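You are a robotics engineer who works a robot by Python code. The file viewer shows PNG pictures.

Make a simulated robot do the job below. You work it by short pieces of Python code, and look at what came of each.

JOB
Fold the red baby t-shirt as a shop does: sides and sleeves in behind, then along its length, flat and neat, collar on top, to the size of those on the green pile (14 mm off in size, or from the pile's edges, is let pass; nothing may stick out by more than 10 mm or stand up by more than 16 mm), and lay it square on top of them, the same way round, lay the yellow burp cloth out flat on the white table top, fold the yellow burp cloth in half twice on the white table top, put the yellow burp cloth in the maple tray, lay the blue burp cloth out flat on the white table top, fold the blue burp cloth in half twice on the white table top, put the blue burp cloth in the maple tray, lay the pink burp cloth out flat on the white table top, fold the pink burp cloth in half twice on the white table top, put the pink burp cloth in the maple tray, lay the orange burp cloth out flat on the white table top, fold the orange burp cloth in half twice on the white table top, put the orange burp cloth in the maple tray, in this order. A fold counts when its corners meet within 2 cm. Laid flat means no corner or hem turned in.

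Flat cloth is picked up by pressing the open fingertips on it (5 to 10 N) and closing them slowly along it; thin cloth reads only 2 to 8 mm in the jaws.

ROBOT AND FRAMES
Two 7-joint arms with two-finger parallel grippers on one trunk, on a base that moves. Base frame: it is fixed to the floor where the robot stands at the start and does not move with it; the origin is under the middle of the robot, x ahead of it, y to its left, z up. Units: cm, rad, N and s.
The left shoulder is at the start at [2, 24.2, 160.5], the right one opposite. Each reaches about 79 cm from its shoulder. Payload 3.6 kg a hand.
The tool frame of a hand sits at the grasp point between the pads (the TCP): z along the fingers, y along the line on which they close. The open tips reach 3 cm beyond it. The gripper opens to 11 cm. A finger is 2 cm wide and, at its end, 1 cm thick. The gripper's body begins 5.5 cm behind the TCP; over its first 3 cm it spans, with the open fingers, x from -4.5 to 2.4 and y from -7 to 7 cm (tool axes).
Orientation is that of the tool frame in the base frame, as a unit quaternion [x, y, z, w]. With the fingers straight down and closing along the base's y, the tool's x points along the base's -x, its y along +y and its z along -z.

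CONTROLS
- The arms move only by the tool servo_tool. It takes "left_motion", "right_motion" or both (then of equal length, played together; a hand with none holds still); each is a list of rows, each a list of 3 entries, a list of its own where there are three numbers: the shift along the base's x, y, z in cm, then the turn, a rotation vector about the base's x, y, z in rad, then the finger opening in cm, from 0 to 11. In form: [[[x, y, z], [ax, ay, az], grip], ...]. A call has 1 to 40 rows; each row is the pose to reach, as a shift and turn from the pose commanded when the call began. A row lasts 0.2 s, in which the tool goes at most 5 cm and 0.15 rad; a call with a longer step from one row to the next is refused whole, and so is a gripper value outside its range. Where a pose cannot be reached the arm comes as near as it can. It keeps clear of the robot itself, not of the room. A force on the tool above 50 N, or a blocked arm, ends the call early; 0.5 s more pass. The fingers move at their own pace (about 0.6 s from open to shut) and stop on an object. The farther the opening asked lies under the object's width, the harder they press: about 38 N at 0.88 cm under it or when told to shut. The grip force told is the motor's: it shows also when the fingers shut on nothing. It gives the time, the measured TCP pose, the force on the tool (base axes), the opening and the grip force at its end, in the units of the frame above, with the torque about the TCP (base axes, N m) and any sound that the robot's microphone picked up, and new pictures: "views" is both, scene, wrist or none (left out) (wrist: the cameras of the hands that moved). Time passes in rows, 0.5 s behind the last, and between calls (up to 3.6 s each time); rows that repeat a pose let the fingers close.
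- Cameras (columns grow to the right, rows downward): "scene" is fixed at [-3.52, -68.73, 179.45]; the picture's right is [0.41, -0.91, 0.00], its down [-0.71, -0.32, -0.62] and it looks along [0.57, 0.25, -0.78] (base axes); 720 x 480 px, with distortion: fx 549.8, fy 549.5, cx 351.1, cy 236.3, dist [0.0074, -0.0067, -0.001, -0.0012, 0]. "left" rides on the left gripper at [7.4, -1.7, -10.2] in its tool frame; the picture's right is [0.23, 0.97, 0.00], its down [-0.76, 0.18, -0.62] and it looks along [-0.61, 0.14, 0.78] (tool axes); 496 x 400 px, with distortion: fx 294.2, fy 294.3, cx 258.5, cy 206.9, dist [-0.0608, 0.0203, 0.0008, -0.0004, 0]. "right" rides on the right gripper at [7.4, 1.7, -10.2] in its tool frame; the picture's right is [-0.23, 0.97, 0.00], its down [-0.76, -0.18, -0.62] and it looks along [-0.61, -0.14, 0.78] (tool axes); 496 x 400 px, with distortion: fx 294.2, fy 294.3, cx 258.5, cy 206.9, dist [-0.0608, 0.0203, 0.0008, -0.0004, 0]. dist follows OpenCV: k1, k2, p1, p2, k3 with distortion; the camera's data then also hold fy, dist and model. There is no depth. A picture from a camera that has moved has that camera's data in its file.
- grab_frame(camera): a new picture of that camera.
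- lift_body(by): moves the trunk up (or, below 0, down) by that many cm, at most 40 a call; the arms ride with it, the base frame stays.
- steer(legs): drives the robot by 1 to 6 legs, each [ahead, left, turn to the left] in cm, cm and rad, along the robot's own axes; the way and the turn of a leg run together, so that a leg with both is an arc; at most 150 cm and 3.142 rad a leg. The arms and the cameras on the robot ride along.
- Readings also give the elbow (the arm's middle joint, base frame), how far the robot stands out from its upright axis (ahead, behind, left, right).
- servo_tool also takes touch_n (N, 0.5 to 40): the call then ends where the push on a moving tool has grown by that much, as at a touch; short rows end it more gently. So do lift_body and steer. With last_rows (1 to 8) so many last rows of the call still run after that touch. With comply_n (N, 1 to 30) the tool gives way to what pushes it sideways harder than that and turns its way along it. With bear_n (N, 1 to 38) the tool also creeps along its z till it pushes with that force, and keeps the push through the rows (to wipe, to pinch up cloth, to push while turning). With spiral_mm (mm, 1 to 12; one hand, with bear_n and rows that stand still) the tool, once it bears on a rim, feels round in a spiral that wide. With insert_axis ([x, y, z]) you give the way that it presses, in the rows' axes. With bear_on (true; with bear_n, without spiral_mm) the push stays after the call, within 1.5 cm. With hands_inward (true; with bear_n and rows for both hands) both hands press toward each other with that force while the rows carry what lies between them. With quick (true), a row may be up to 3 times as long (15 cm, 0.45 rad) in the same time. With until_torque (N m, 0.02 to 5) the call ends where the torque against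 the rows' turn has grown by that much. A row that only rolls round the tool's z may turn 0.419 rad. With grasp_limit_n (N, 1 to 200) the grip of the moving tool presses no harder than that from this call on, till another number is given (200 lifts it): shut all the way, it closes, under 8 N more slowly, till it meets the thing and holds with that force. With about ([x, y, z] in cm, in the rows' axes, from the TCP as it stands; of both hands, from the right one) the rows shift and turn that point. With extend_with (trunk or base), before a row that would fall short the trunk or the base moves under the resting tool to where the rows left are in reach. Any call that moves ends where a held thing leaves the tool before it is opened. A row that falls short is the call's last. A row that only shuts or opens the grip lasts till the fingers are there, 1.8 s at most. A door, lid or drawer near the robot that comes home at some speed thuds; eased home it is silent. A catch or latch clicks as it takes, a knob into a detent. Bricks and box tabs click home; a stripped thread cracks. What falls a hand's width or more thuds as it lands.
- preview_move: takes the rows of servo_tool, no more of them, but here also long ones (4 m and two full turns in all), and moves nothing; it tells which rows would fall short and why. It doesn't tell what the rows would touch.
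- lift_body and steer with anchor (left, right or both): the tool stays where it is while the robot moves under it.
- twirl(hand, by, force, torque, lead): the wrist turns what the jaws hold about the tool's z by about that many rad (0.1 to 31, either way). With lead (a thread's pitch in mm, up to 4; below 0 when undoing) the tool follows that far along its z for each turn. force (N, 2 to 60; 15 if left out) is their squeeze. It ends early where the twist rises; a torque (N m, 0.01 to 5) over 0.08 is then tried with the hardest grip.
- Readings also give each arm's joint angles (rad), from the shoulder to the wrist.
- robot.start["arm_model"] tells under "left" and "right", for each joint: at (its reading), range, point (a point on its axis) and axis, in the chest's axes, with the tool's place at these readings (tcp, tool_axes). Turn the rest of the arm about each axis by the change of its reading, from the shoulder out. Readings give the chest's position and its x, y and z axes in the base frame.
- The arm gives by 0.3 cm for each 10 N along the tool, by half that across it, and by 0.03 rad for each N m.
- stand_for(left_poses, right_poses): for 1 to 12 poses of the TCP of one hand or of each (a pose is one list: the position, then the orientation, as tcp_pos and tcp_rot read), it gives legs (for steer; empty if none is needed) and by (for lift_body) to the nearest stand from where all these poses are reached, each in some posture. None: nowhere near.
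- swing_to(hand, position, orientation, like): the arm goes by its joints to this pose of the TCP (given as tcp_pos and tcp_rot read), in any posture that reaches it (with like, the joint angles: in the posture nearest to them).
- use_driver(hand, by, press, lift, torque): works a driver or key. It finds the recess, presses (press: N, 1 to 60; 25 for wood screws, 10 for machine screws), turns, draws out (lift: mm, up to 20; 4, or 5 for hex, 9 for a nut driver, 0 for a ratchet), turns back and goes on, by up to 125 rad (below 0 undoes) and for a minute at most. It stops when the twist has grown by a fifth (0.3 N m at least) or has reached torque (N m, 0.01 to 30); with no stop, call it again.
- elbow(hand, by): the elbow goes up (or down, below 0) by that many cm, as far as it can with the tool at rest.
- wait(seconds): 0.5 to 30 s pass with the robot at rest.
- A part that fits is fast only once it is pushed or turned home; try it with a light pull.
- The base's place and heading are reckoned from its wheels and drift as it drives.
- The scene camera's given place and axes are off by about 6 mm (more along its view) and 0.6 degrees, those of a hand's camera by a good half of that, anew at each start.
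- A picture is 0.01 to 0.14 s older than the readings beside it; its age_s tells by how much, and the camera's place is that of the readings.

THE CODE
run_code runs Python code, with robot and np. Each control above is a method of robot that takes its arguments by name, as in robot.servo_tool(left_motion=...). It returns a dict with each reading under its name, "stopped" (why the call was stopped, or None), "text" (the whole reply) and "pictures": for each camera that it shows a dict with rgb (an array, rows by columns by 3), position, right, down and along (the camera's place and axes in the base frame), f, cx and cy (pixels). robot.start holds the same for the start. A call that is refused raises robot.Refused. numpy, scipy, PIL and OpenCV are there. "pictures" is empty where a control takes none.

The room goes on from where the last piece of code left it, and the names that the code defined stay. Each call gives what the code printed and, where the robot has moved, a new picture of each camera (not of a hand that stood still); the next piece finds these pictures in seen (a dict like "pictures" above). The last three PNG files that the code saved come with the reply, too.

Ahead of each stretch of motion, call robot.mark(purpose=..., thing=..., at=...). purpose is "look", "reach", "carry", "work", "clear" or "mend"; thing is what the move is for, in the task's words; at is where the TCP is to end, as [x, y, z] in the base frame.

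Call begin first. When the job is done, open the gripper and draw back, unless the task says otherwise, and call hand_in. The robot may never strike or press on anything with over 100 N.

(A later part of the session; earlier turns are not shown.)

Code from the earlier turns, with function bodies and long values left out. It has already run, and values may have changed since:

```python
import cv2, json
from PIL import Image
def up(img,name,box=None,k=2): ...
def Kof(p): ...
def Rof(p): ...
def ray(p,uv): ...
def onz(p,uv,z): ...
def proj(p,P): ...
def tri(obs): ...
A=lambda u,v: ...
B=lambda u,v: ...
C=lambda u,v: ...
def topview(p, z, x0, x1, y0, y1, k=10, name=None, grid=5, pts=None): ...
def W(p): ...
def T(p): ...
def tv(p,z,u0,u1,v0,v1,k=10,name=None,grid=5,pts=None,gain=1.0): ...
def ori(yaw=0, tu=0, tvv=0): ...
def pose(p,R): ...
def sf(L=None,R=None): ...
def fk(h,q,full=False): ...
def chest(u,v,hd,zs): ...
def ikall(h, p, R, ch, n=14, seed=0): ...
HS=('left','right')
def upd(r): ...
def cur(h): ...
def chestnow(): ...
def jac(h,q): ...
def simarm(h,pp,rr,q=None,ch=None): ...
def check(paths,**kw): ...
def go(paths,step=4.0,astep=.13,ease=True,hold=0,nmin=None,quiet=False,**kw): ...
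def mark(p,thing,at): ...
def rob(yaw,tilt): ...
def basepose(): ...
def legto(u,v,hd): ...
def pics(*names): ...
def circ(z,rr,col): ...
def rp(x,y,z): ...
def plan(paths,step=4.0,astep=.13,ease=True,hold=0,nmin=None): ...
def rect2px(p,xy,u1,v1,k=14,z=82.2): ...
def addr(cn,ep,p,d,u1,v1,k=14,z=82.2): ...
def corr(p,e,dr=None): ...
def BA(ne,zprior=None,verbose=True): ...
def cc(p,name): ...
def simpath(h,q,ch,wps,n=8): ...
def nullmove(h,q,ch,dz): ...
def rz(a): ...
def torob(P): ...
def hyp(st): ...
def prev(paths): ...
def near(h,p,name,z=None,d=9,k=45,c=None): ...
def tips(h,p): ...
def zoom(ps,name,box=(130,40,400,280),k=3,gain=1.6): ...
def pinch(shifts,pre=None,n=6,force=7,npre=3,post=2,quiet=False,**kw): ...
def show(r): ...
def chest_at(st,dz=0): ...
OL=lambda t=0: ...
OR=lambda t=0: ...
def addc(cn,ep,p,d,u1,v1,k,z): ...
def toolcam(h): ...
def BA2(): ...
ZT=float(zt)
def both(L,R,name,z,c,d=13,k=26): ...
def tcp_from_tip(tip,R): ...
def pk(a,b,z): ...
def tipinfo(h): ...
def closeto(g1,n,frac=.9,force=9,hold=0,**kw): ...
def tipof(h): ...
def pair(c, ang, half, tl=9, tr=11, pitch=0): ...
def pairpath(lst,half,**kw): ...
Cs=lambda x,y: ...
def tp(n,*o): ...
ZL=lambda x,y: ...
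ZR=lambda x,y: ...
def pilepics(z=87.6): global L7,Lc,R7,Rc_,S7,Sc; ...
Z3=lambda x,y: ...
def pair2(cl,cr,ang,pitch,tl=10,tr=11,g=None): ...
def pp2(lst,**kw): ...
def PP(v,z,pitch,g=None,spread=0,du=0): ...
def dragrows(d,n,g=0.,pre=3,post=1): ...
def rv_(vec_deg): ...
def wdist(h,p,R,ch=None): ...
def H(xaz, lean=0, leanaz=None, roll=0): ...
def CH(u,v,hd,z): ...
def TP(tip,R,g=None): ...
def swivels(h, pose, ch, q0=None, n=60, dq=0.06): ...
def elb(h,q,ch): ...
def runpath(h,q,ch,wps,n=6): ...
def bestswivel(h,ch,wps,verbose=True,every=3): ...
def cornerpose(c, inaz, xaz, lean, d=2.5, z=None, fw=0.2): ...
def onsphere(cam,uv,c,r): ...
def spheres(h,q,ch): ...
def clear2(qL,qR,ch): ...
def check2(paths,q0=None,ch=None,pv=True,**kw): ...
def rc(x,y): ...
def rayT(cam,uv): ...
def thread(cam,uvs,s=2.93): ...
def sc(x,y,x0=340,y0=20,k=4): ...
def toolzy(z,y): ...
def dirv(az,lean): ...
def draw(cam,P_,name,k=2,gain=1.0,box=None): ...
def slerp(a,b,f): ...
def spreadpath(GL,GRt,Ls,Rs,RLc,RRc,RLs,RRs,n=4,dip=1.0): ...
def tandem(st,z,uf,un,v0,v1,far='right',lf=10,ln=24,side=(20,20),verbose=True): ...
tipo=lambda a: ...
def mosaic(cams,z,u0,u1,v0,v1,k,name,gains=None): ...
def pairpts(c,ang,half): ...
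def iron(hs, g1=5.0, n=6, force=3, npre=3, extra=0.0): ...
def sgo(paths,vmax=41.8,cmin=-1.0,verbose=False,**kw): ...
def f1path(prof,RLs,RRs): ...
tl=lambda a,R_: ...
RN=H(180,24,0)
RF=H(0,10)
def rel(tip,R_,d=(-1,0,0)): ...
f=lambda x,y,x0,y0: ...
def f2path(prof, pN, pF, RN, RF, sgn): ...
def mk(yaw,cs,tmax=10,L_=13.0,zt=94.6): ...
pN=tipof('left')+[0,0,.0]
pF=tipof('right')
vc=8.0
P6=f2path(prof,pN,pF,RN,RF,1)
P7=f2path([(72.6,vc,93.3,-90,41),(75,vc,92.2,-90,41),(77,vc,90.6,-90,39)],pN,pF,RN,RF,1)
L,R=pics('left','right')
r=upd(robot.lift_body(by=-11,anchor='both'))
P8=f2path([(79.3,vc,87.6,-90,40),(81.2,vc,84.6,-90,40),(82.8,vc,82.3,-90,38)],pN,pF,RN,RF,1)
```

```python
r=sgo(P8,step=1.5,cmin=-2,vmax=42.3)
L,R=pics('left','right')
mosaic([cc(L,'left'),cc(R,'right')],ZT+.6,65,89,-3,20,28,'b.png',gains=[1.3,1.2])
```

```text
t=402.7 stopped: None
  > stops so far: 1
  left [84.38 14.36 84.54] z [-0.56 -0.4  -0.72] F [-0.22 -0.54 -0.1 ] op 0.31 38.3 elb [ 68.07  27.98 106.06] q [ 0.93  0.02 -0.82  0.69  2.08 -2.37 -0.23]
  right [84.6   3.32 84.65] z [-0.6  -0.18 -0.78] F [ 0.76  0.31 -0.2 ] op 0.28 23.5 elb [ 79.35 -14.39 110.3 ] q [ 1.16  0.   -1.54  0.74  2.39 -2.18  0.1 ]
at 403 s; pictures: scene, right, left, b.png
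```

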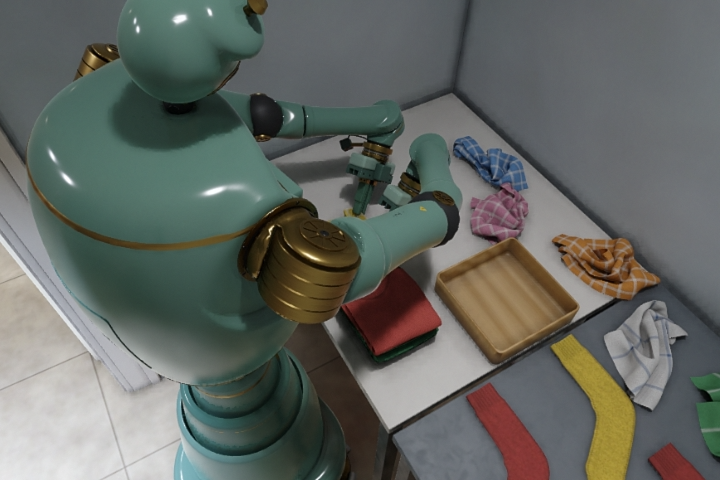

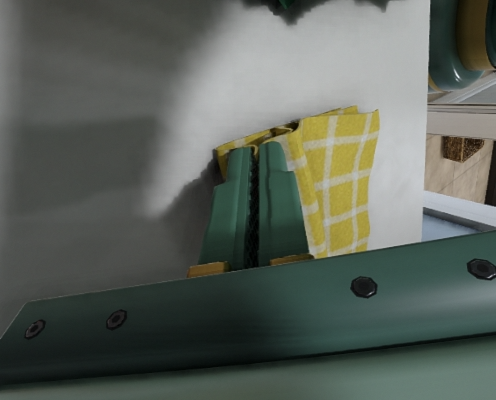

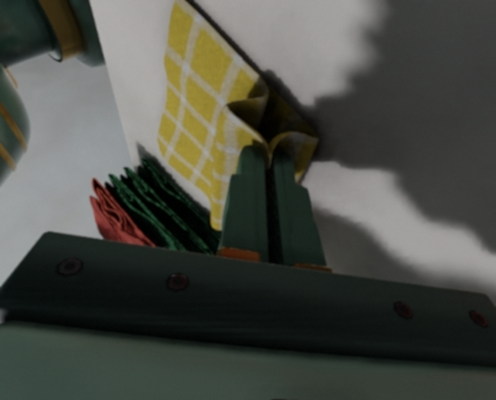

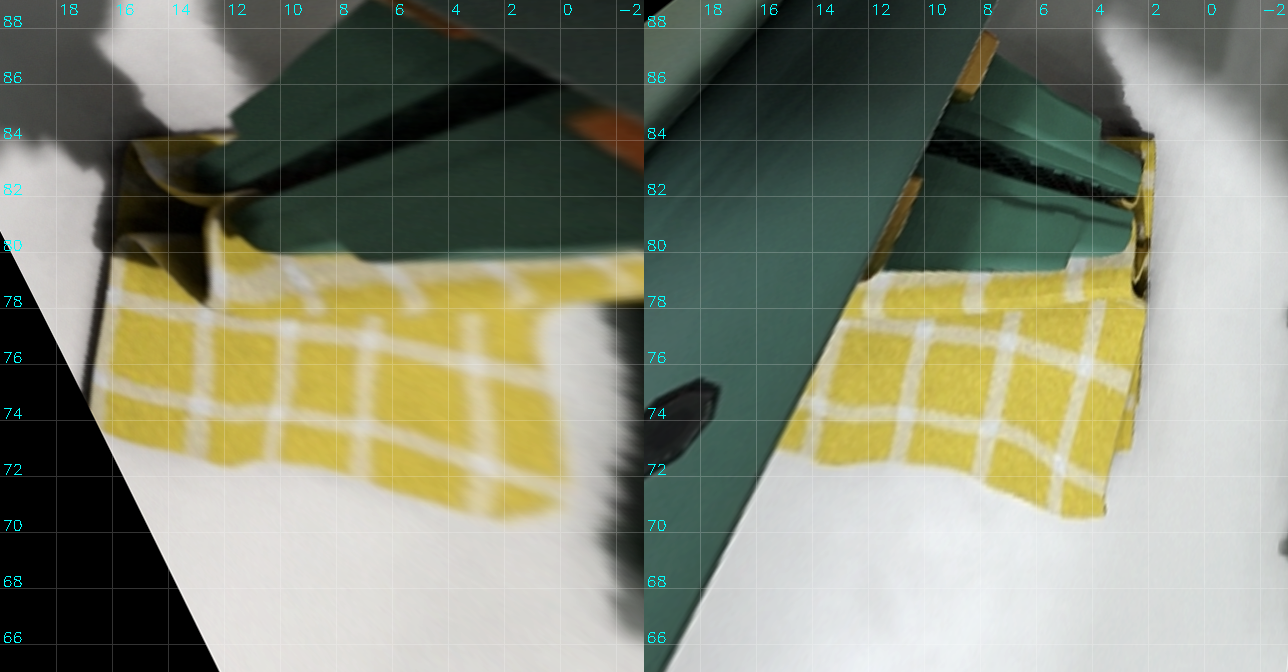

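```python
P9=f2path([(84.8,vc,82.4,-90,32),(86.8,vc,82.0,-90,26)],pN,pF,RN,RF,1)
print([[round(float(wdist(h,w[0],w[1])),1) for w in P9[h]] for h in HS])
r=sgo(P9,step=1.2,cmin=-2)
L,R=pics('left','right')
mosaic([cc(L,'left'),cc(R,'right')],ZT+.6,67,91,-3,20,28,'b.png',gains=[1.3,1.2])
```

```text
[[58.1, 58.0], [57.7, 57.4]]
t=404.4 stopped: None
  > stops so far: 1
  left [87.92 14.15 84.55] z [-0.4  -0.41 -0.82] F [-0.42  0.56 -0.2 ] op 0.31 38.0 elb [ 67.66  28.28 106.11] q [ 0.94  0.03 -0.78  0.76  1.86 -2.16 -0.42]
  right [88.2   3.35 84.67] z [-0.43 -0.17 -0.88] F [-0.24 -0.18  0.  ] op 0.28 23.2 elb [ 80.08 -15.27 111.54] q [ 1.19  0.04 -1.54  0.81  2.18 -2.03  0.07]
at 404 s; pictures: scene, right, left, b.png
```

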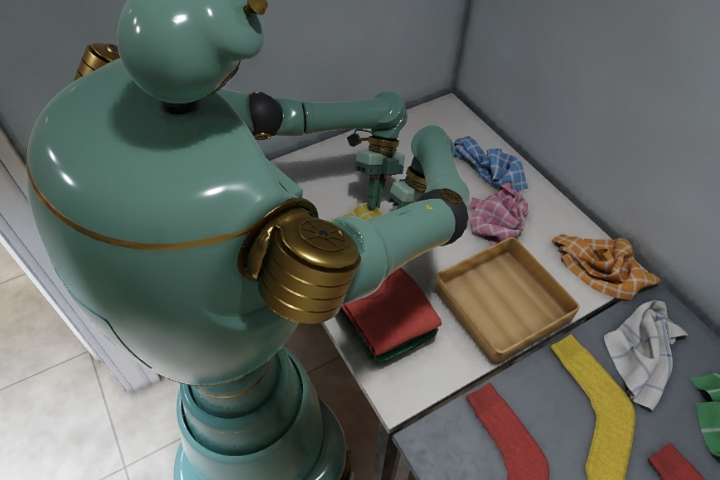

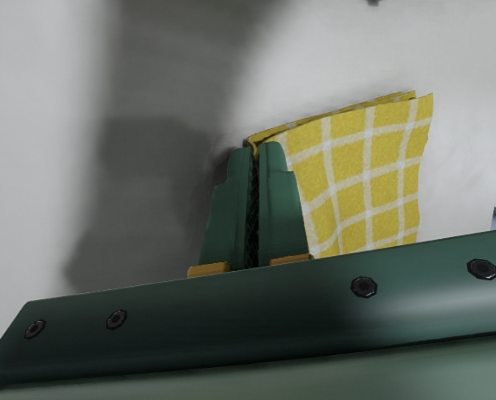

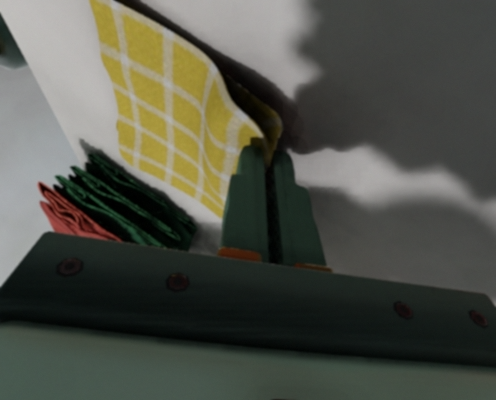

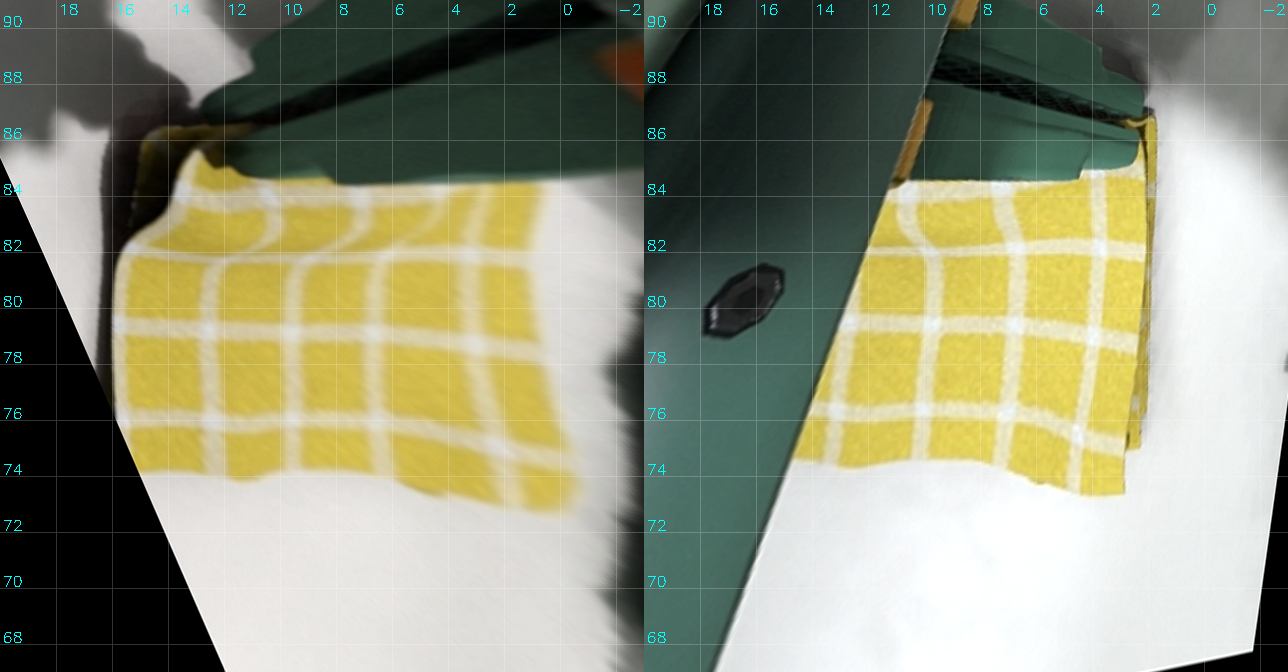

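```python
Image.fromarray(np.hstack([cv2.resize(np.clip(L['rgb'][120:200,100:180]*1.3,0,255).astype(np.uint8),None,fx=9,fy=9,interpolation=cv2.INTER_CUBIC),cv2.resize(np.clip(R['rgb'][70:150,360:440]*1.2,0,255).astype(np.uint8),None,fx=9,fy=9,interpolation=cv2.INTER_CUBIC)])).save('a.png')
```

```text
at 404 s; pictures: a.png
```

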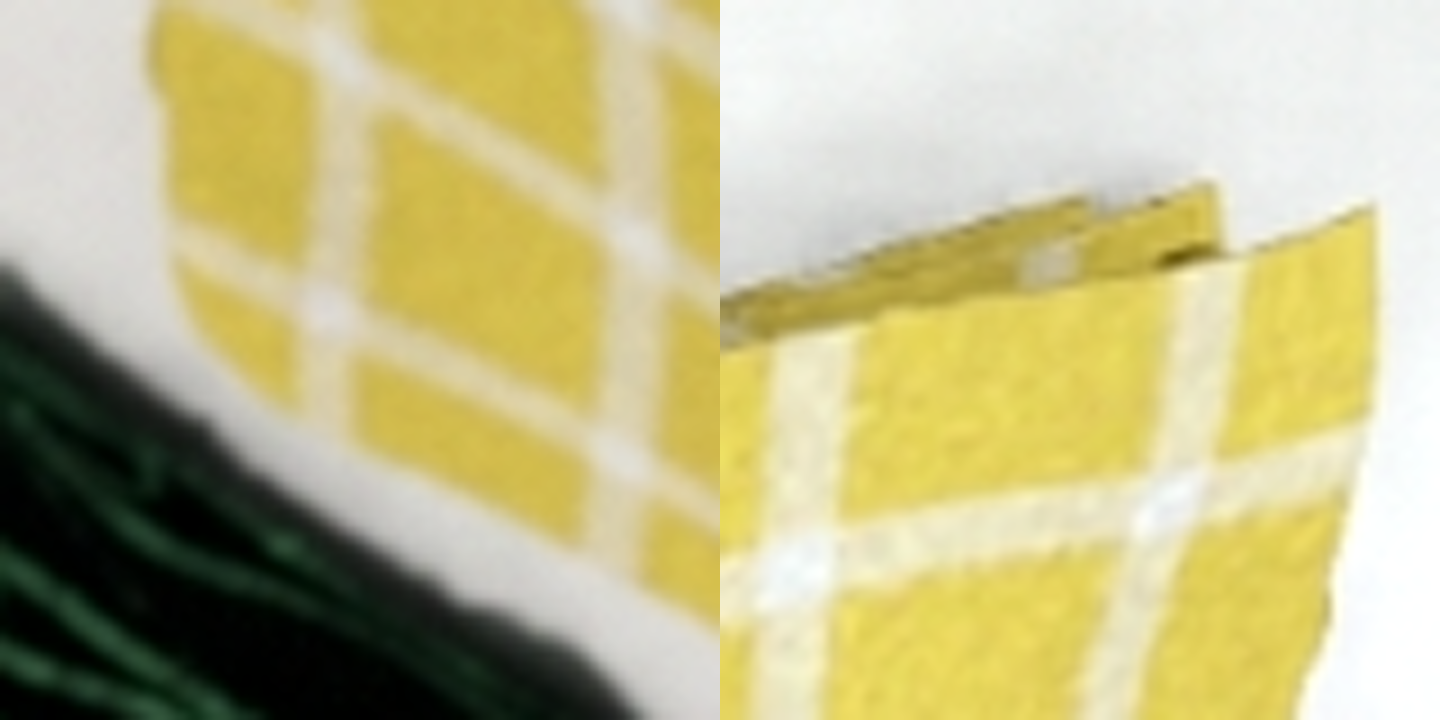

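```python
Lc,Rc_=cc(L,'left'),cc(R,'right')
f=lambda x,y,x0,y0:(x0+x/9-.5,y0+y/9-.5)
X=tp('cross',(Lc,f(325,312,100,120)),(Rc_,f(450,510,360,70)))
X2=tp('cross2',(Lc,f(620,455,100,120)),(Rc_,f(75,570,360,70)))
print('bottom',T(onz(Rc_,f(370,195,360,70),ZT+.1)))
for z in (.5,1.,1.3): print(z,'2nd',T(onz(Rc_,f(495,180,360,70),ZT+z)),'top',T(onz(Rc_,f(655,203,360,70),ZT+z)))
print(T(Rc_['position']))
```

```text
cross [76.26  4.18 81.42] [0.11, 0.11]
cross2 [79.12  3.84 80.84] [0.11, 0.11]
bottom [75.68  2.21 80.04]
0.5 2nd [74.89  2.28 80.44] top [73.24  2.84 80.44]
1.0 2nd [75.46  2.13 80.94] top [73.86  2.68 80.94]
1.3 2nd [75.8   2.04 81.24] top [74.24  2.58 81.24]
[91.54 -2.03 95.04]
at 404 s; pictures: none, as the robot has not moved
```

```python
P9=f2path([(88.6,vc,81.15,-90,20)],pN,pF,RN,RF,1)
print([[round(float(wdist(h,w[0],w[1])),1) for w in P9[h]] for h in HS])
r=sgo(P9,step=2.5,cmin=-2,ease=False)
L,R=pics('left','right')
Image.fromarray(np.hstack([cv2.resize(np.clip(L['rgb'][100:220,80:200]*1.3,0,255).astype(np.uint8),None,fx=6,fy=6,interpolation=cv2.INTER_CUBIC),cv2.resize(np.clip(R['rgb'][60:140,390:470]*1.2,0,255).astype(np.uint8),None,fx=9,fy=9,interpolation=cv2.INTER_CUBIC)])).save('a.png')
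```

```text
[[57.9], [57.2]]
t=405.2 stopped: None
  > stops so far: 1
  left [89.5  14.55 83.93] z [-0.31 -0.41 -0.86] F [-0.54 -0.28  2.2 ] op 0.28 37.8 elb [ 67.67  28.39 106.05] q [ 0.93  0.03 -0.77  0.77  1.74 -2.04 -0.54]
  right [89.55  3.43 83.98] z [-0.34 -0.17 -0.92] F [-0.56  0.58  2.3 ] op 0.25 23.9 elb [ 80.48 -15.33 111.44] q [ 1.19  0.04 -1.55  0.84  2.06 -1.94  0.05]
at 405 s; pictures: scene, right, left, a.png
```

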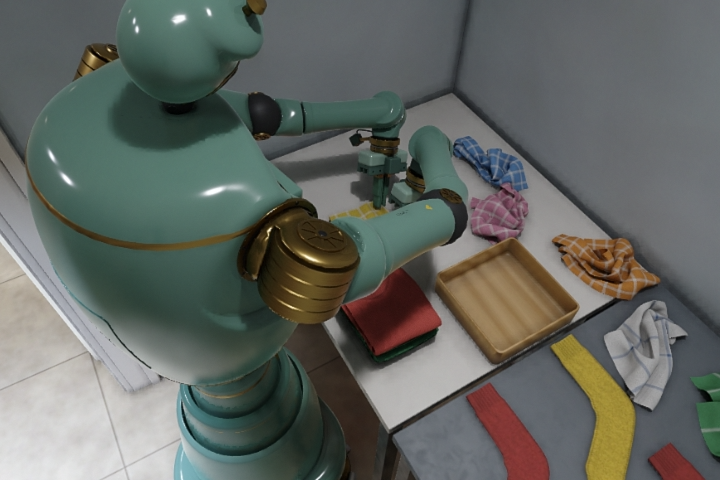

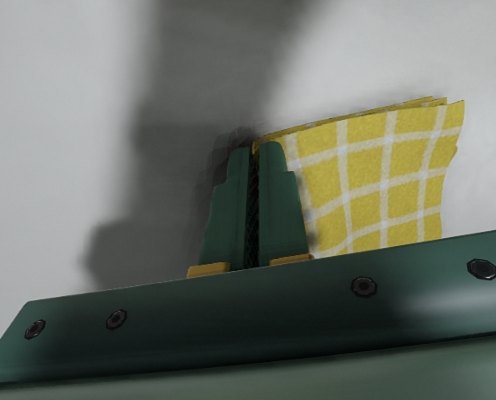

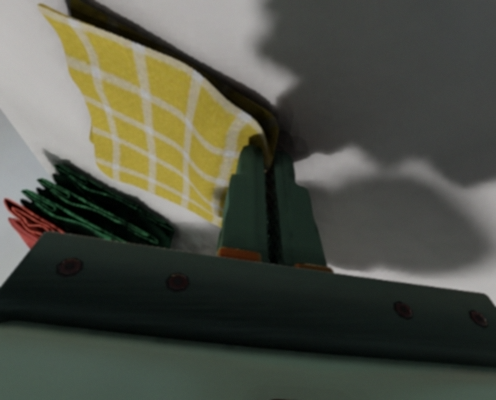

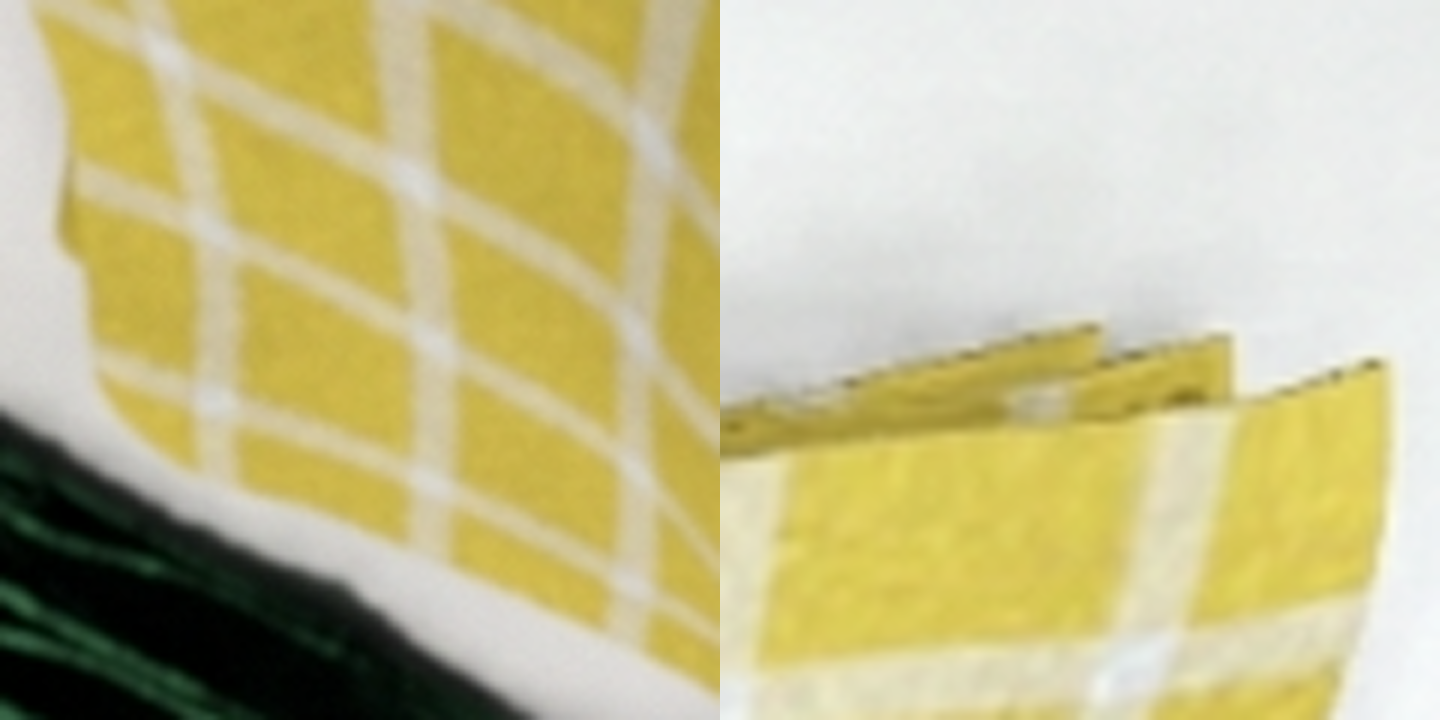

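```python
pl,Rl,_=cur('left');pr,Rr,_=cur('right');tl_,tr_=tipof('left'),tipof('right')
def rel2(tip,R_): return [TP(tip+[.1,0,.5],R_,0.3),TP(tip+[.9,0,.9],R_,2.0),TP(tip+[1.2,0,4.5],R_,2.4)]
wl=rel2(tl_,Rl);wr=rel2(tr_,Rr)
mark('clear','yellow burp cloth',wr[-1][0])
r=sgo({'left':wl,'right':wr},step=1.0,cmin=-2)
L,R=pics('left','right')
mosaic([cc(L,'left'),cc(R,'right')],ZT+.6,70,94,-3,20,28,'b.png',gains=[1.3,1.2])
```

```text
t=407.3 stopped: None
  > stops so far: 1
  left [90.93 14.66 88.41] z [-0.31 -0.41 -0.86] F [0.2 0.4 0.4] op 2.35 0.1 elb [ 68.72  28.89 107.37] q [ 0.98  0.05 -0.76  0.85  1.85 -2.16 -0.4 ]
  right [90.99  3.53 88.38] z [-0.34 -0.17 -0.92] F [-0.14 -0.48  0.3 ] op 2.43 0.1 elb [ 81.66 -16.13 113.7 ] q [ 1.27  0.07 -1.53  0.91  2.16 -2.05  0.14]
at 407 s; pictures: scene, right, left, b.png
```

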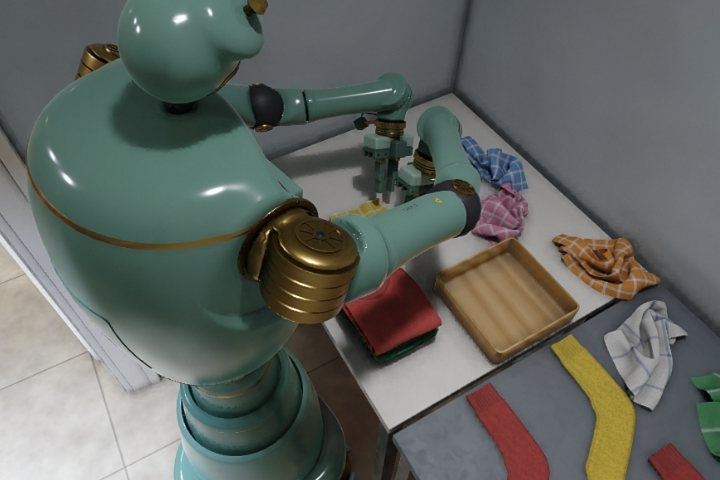

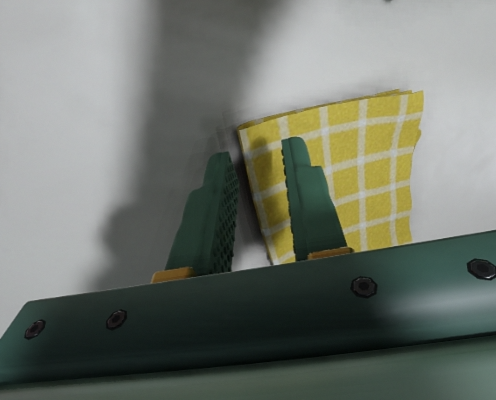

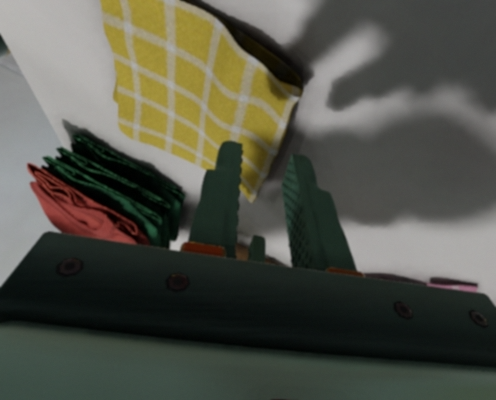

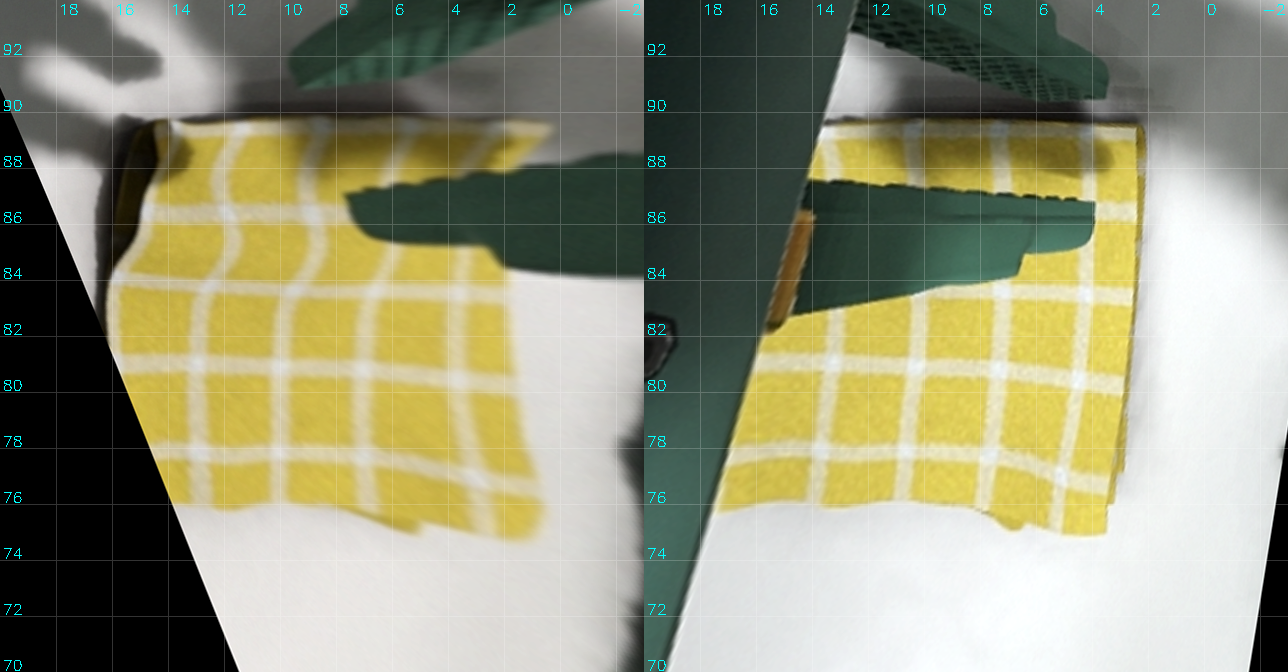

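```python
Image.fromarray(np.hstack([cv2.resize(np.clip(L['rgb'][80:160,100:180]*1.3,0,255).astype(np.uint8),None,fx=9,fy=9,interpolation=cv2.INTER_CUBIC),cv2.resize(np.clip(R['rgb'][70:150,360:440]*1.2,0,255).astype(np.uint8),None,fx=9,fy=9,interpolation=cv2.INTER_CUBIC)])).save('a.png')
```

```text
at 407 s; pictures: a.png
```

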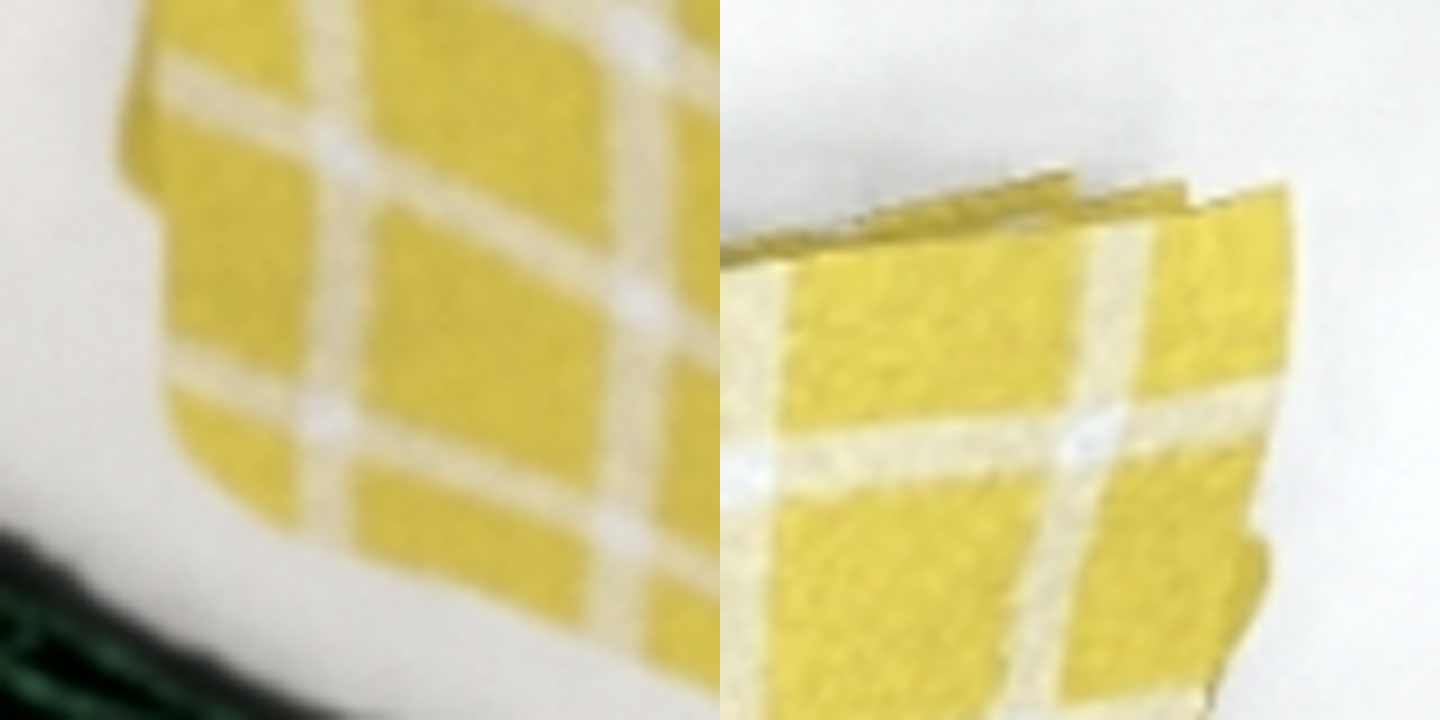

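```python
Lc,Rc_=cc(L,'left'),cc(R,'right')
f=lambda x,y,x0,y0:(x0+x/9-.5,y0+y/9-.5)
X=tp('cross',(Lc,f(325,422,100,80)),(Rc_,f(375,438,360,70)))
X2=tp('cross2',(Lc,f(620,535,100,80)),(Rc_,f(20,470,360,70)))
X3=tp('stripe end',(Lc,f(165,362,100,80)),(Rc_,f(560,398,360,70)))
X4=tp('stripe end2',(Lc,f(322,545,100,80)),(Rc_,f(400,222,360,70)))
X5=tp('bump',(Lc,f(120,175,100,80)),(Rc_,f(548,545,360,70)))
print('bottom',T(onz(Rc_,f(352,172,360,70),ZT+.1)))
for z in (.3,.6,.9,1.2): print(z,'2nd',T(onz(Rc_,f(465,182,360,70),ZT+z)),'top',T(onz(Rc_,f(568,183,360,70),ZT+z)),'parallelogram',X3+X4-X)
```

```text
cross [77.94  4.69 81.67] [0.02, 0.02]
cross2 [80.74  4.28 80.99] [0.01, 0.01]
stripe end [76.37  4.75 81.94] [0.02, 0.02]
stripe end2 [77.83  3.02 81.88] [0.01, 0.01]
bump [75.78  6.25 81.29] [0.02, 0.02]
bottom [76.7   3.   80.04]
0.3 2nd [75.73  3.31 80.24] top [74.64  3.57 80.24] parallelogram [76.26  3.08 82.15]
0.6 2nd [76.    3.23 80.54] top [74.93  3.49 80.54] parallelogram [76.26  3.08 82.15]
0.9 2nd [76.28  3.15 80.84] top [75.23  3.4  80.84] parallelogram [76.26  3.08 82.15]
1.2 2nd [76.55  3.07 81.14] top [75.52  3.32 81.14] parallelogram [76.26  3.08 82.15]
at 407 s; pictures: none, as the robot has not moved
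```

```python
RP=H(-90,4)
park=TP([94,29,89],H(70,8),2.4)
wl=[TP([91,21,88],slerp(cur('left')[1],park[1],.5),2.4),park]
wr=[TP([82,4.2,86],slerp(cur('right')[1],RP,.6),1.0),TP([77.3,5.1,84],RP,0.6),TP([77.3,5.1,81.6],RP,0.6)]
q=check2({'left':wl,'right':wr},step=2.5)
```

```text
Traceback (most recent call last):
  File "code218", line 5, in <module>
    q=check2({'left':wl,'right':wr},step=2.5)
  File "code127", line 16, in check2
    rows,ab=plan(paths,**kw);n=len(next(iter(rows.values())));ch=ch or chestnow()
            ~~~~^^^^^^^^^^^^
  File "code16", line 4, in plan
    rows,ab=_plan(paths,step,astep,ease,hold,nmin)
            ~~~~~^^^^^^^^^^^^^^^^^^^^^^^^^^^^^^^^^
  File "code12", line 24, in plan
    pp=PchipInterpolator(t,np.array(P[h]))(ts);rr=Slerp(t,Rot.concatenate(RR[h]))(ts);gg=np.interp(ts,t,G[h])
       ~~~~~~~~~~~~~~~~~^^^^^^^^^^^^^^^^^^
ValueError: The length of `y` along `axis`=0 doesn't match the length of `x`
at 407 s; pictures: none, as the robot has not moved
```

```python
wl=[TP([91,20,88],slerp(cur('left')[1],park[1],.45),2.4),TP([93,26,89],slerp(cur('left')[1],park[1],.85),2.4),park]
q=check2({'left':wl,'right':wr},step=2.5)
```

```text
10 rows: every row is in reach
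  left q_end [ 0.98  0.31 -0.86  1.28  1.44 -2.19 -0.72] elb [ 66.3  36.9 107.8] | arm max v 42.9, elbow min z 107.6, q2min 0.05 q4min 0.86 q6 -2.28..-2.17 err 0.0
  right q_end [ 1.16  0.23 -1.72  1.71  1.59 -1.76  0.75] elb [ 80.6 -21.4 110. ] | arm max v 11.6, elbow min z 110.0, q2min 0.10 q4min 0.98 q6 -2.02..-1.76 err 0.0
  clearance 3.8 (19, 13) row 0
at 407 s; pictures: scene
```

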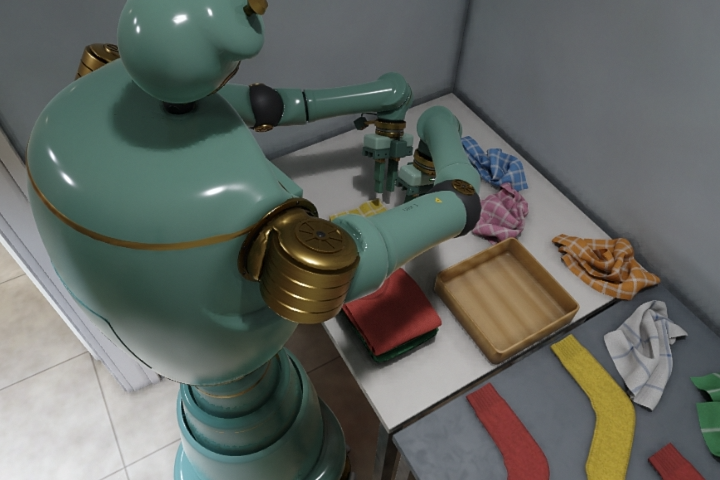

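```python
park=TP([101,25,89],H(85,14,20),2.4)
wl=[TP([94,18,88],slerp(cur('left')[1],park[1],.45),2.4),TP([99,23,89],slerp(cur('left')[1],park[1],.85),2.4),park]
q=check2({'left':wl,'right':wr},step=2.5)
mark('work','yellow burp cloth',wr[-1][0])
r=sgo({'left':wl,'right':wr},step=2.5)
R0=pics('right')[0]
r=upd(robot.servo_tool(right_motion=[[[0,0,-.5],[0,0,0],.6],[[0,0,-.9],[0,0,0],.6]]+[[[0,0,-.9],[0,0,0],.6]]*6,bear_n=6,views='none'));show(r);print(tipof('right'))
L,R=pics('left','right')
zoom([R0,R],'a.png',box=(150,60,370,260),k=3,gain=1.3)
```

```text
9 rows: every row is in reach
  left q_end [ 1.06  0.18 -0.9   1.07  1.19 -1.82 -0.66] elb [ 68.9  33.3 109.3] | arm max v 39.3, elbow min z 107.5, q2min 0.05 q4min 0.87 q6 -2.16..-1.82 err 0.0
  right q_end [ 1.16  0.23 -1.73  1.71  1.59 -1.76  0.75] elb [ 80.6 -21.4 110. ] | arm max v 11.6, elbow min z 110.0, q2min 0.10 q4min 1.00 q6 -2.02..-1.76 err 0.0
  clearance 3.6 (13, 19) row 0
t=409.7 stopped: None
  > stops so far: 1
  left [100.19  24.47  91.76] z [ 0.23  0.08 -0.97] F [ 0.44 -0.42  0.2 ] op 2.35 0.1 elb [ 68.64  32.75 109.26] q [ 1.05  0.17 -0.88  1.07  1.18 -1.83 -0.67]
  right [77.14  5.11 84.53] z [ 0.   -0.07 -1.  ] F [-0.24  0.32  0.1 ] op 0.63 0.0 elb [ 80.41 -21.66 109.93] q [ 1.16  0.23 -1.73  1.72  1.59 -1.76  0.75]
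t=411.5 stopped: None
  > stops so far: 1
  left [100.14  24.47  91.77] z [ 0.23  0.08 -0.97] F [ 0.56 -0.08 -0.2 ] op 2.35 0.1 elb [ 68.64  32.75 109.26] q [ 1.05  0.17 -0.88  1.07  1.18 -1.83 -0.67]
  right [77.25  5.12 83.52] z [ 0.   -0.07 -1.  ] F [-0.52 -0.64  6.3 ] op 0.63 0.1 elb [ 80.3  -21.68 109.41] q [ 1.13  0.23 -1.73  1.7   1.56 -1.74  0.73]
[77.26  4.92 80.53]
at 412 s; pictures: scene, right, left, a.png
```

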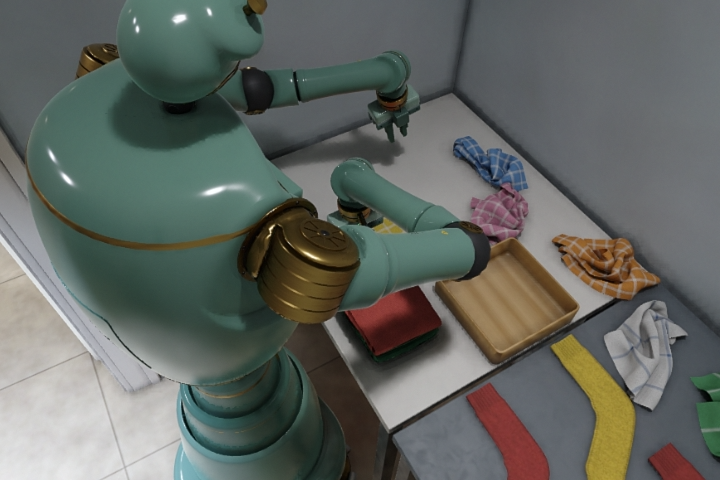

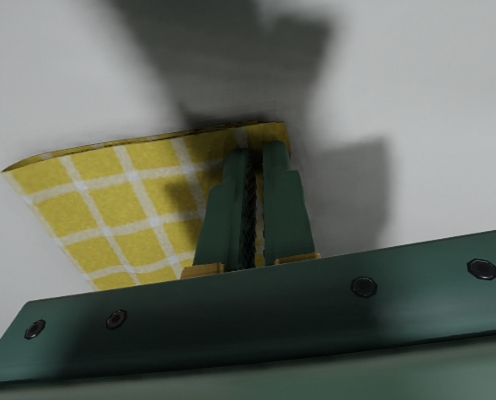

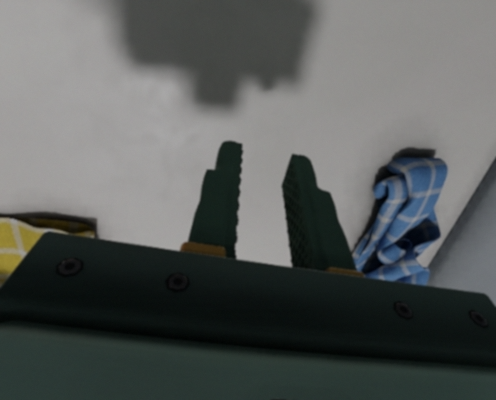

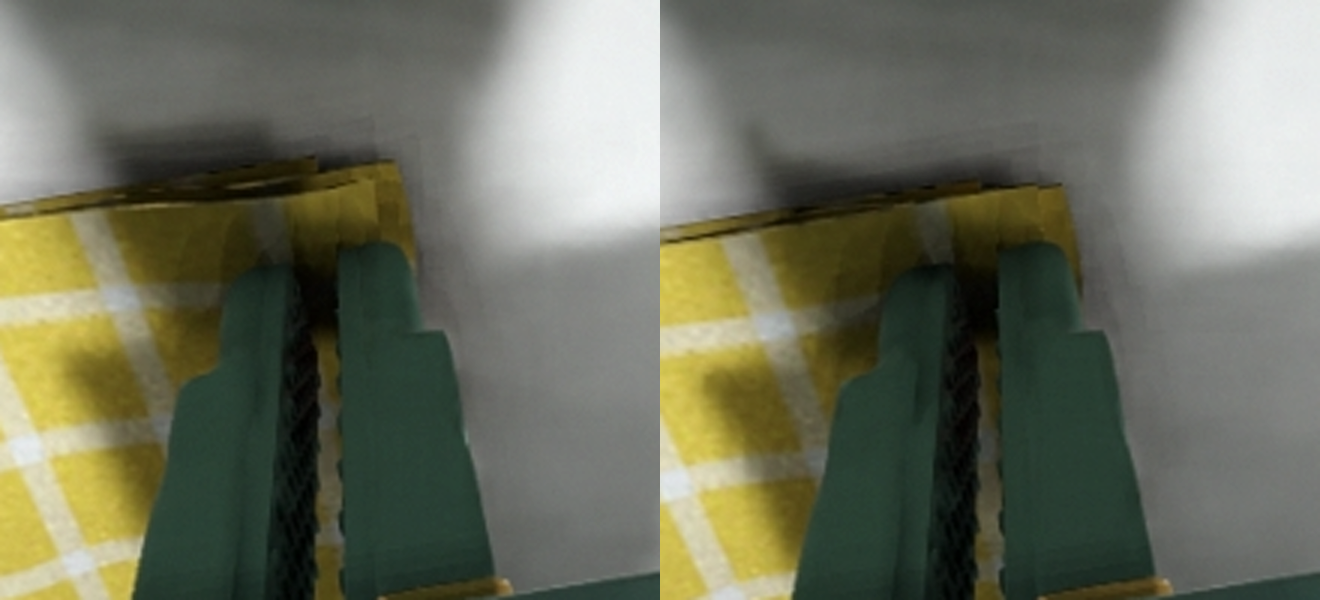

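```python
RP0=H(-90,2)
mark('reach','yellow burp cloth',[78.6,9.7,84])
r=sgo({'right':[TP([77.3,5.0,83],RP,0.8),TP([77.8,7,85.3],RP,2.5),TP([78.6,9.7,85.3],RP0,4.4)]},step=2)
L,R,S=pics('left','right','scene')
mosaic([cc(R,'right')],ZT+.6,70,94,-3,20,30,'b.png',gains=[1.3])
zoom([R],'a.png',box=(230,20,370,140),k=7,gain=1.4)
tv(cc(S,'scene'),86,82,112,-36,-6,24,'c.png',grid=2,gain=1.2);
```

```text
t=413.5 stopped: None
  > stops so far: 1
  left [100.18  24.47  91.75] z [ 0.23  0.08 -0.97] F [ 0.39 -0.7   0.4 ] op 2.35 0.0 elb [ 68.64  32.75 109.26] q [ 1.05  0.17 -0.88  1.07  1.18 -1.83 -0.67]
  right [78.5   9.72 88.24] z [-0.   -0.04 -1.  ] F [-0.2  0.1  0. ] op 4.46 0.1 elb [ 81.06 -17.51 112.11] q [ 1.23  0.12 -1.68  1.62  1.7  -1.8   0.75]
at 413 s; pictures: scene, right, b.png, a.png, c.png
```

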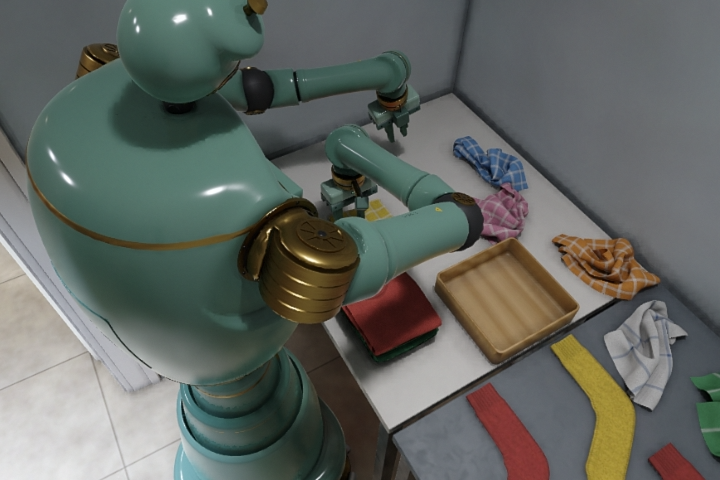

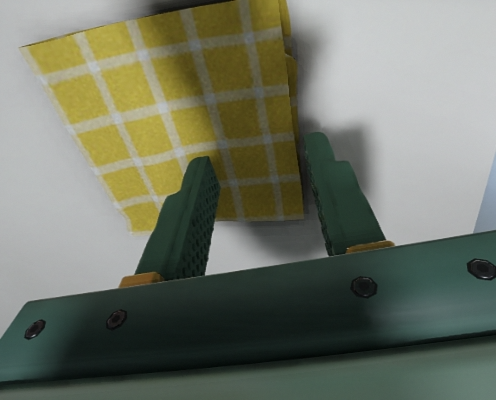

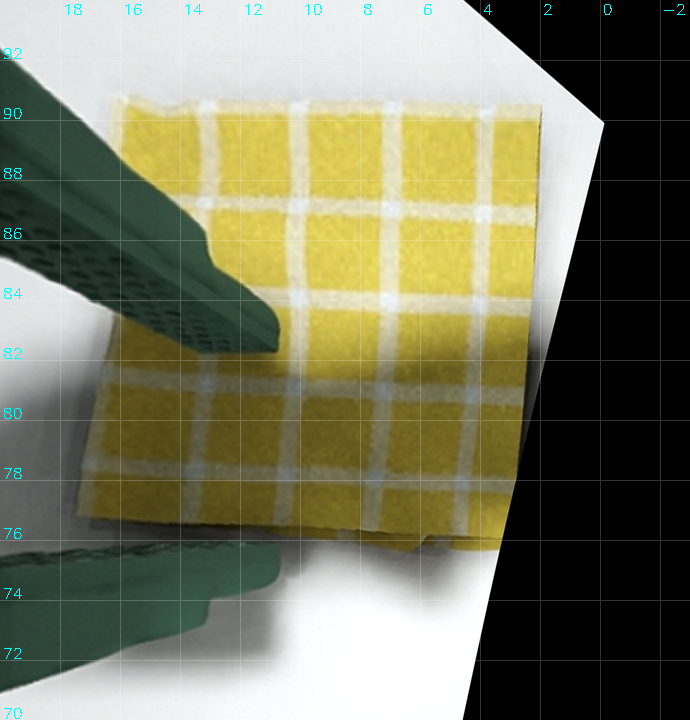

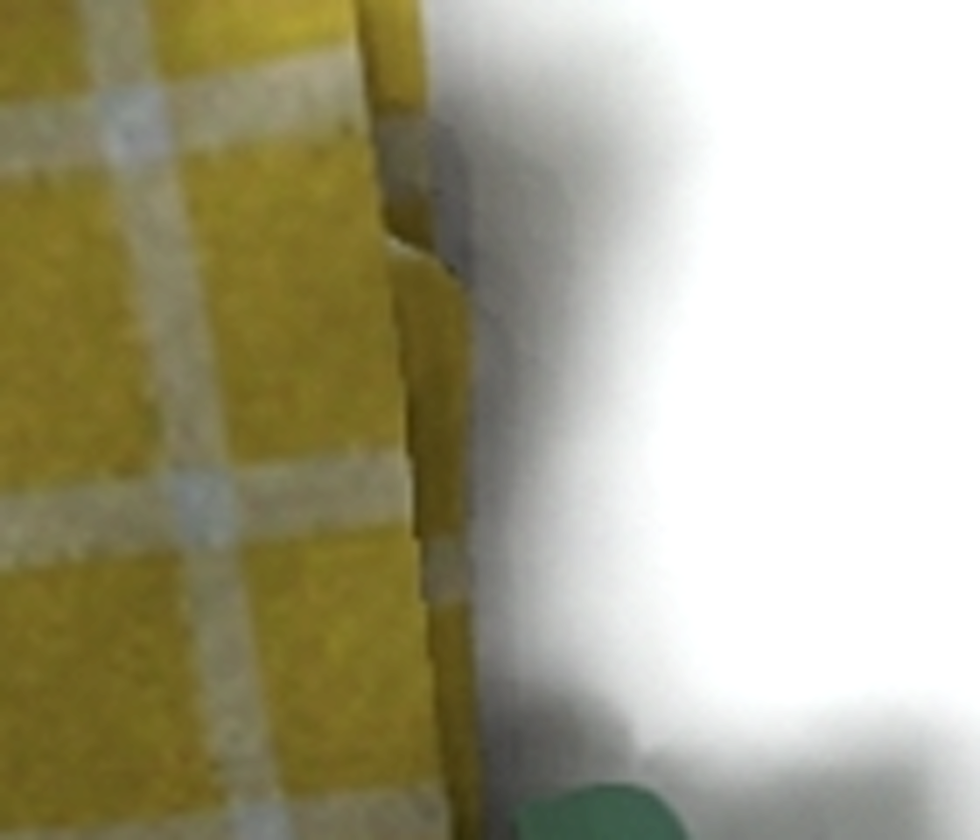

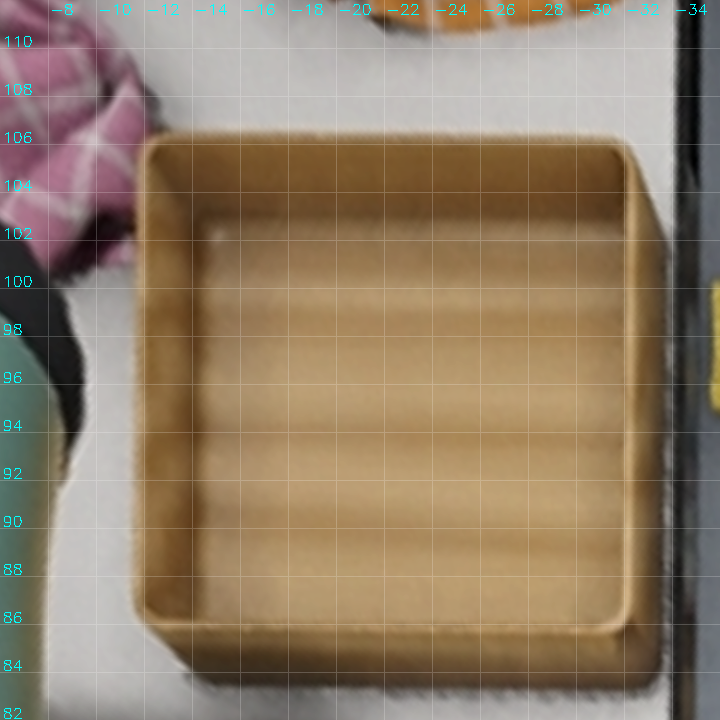

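```python
RA=R
mark('look','yellow burp cloth',[80,5,87])
r=sgo({'right':[TP([80.5,5.2,84.5],rv_([0,14,0])*H(-90,4),4.4)]},step=2.5,quiet=True)
RB=pics('right')[0]
Image.fromarray(np.hstack([cv2.resize(np.clip(RA['rgb'][0:80,230:310]*1.5,0,255).astype(np.uint8),None,fx=9,fy=9,interpolation=cv2.INTER_CUBIC),cv2.resize(np.clip(RB['rgb'][70:150,250:330]*1.3,0,255).astype(np.uint8),None,fx=9,fy=9,interpolation=cv2.INTER_CUBIC)])).save('a.png')
```

```text
at 415 s; pictures: scene, right, a.png
```

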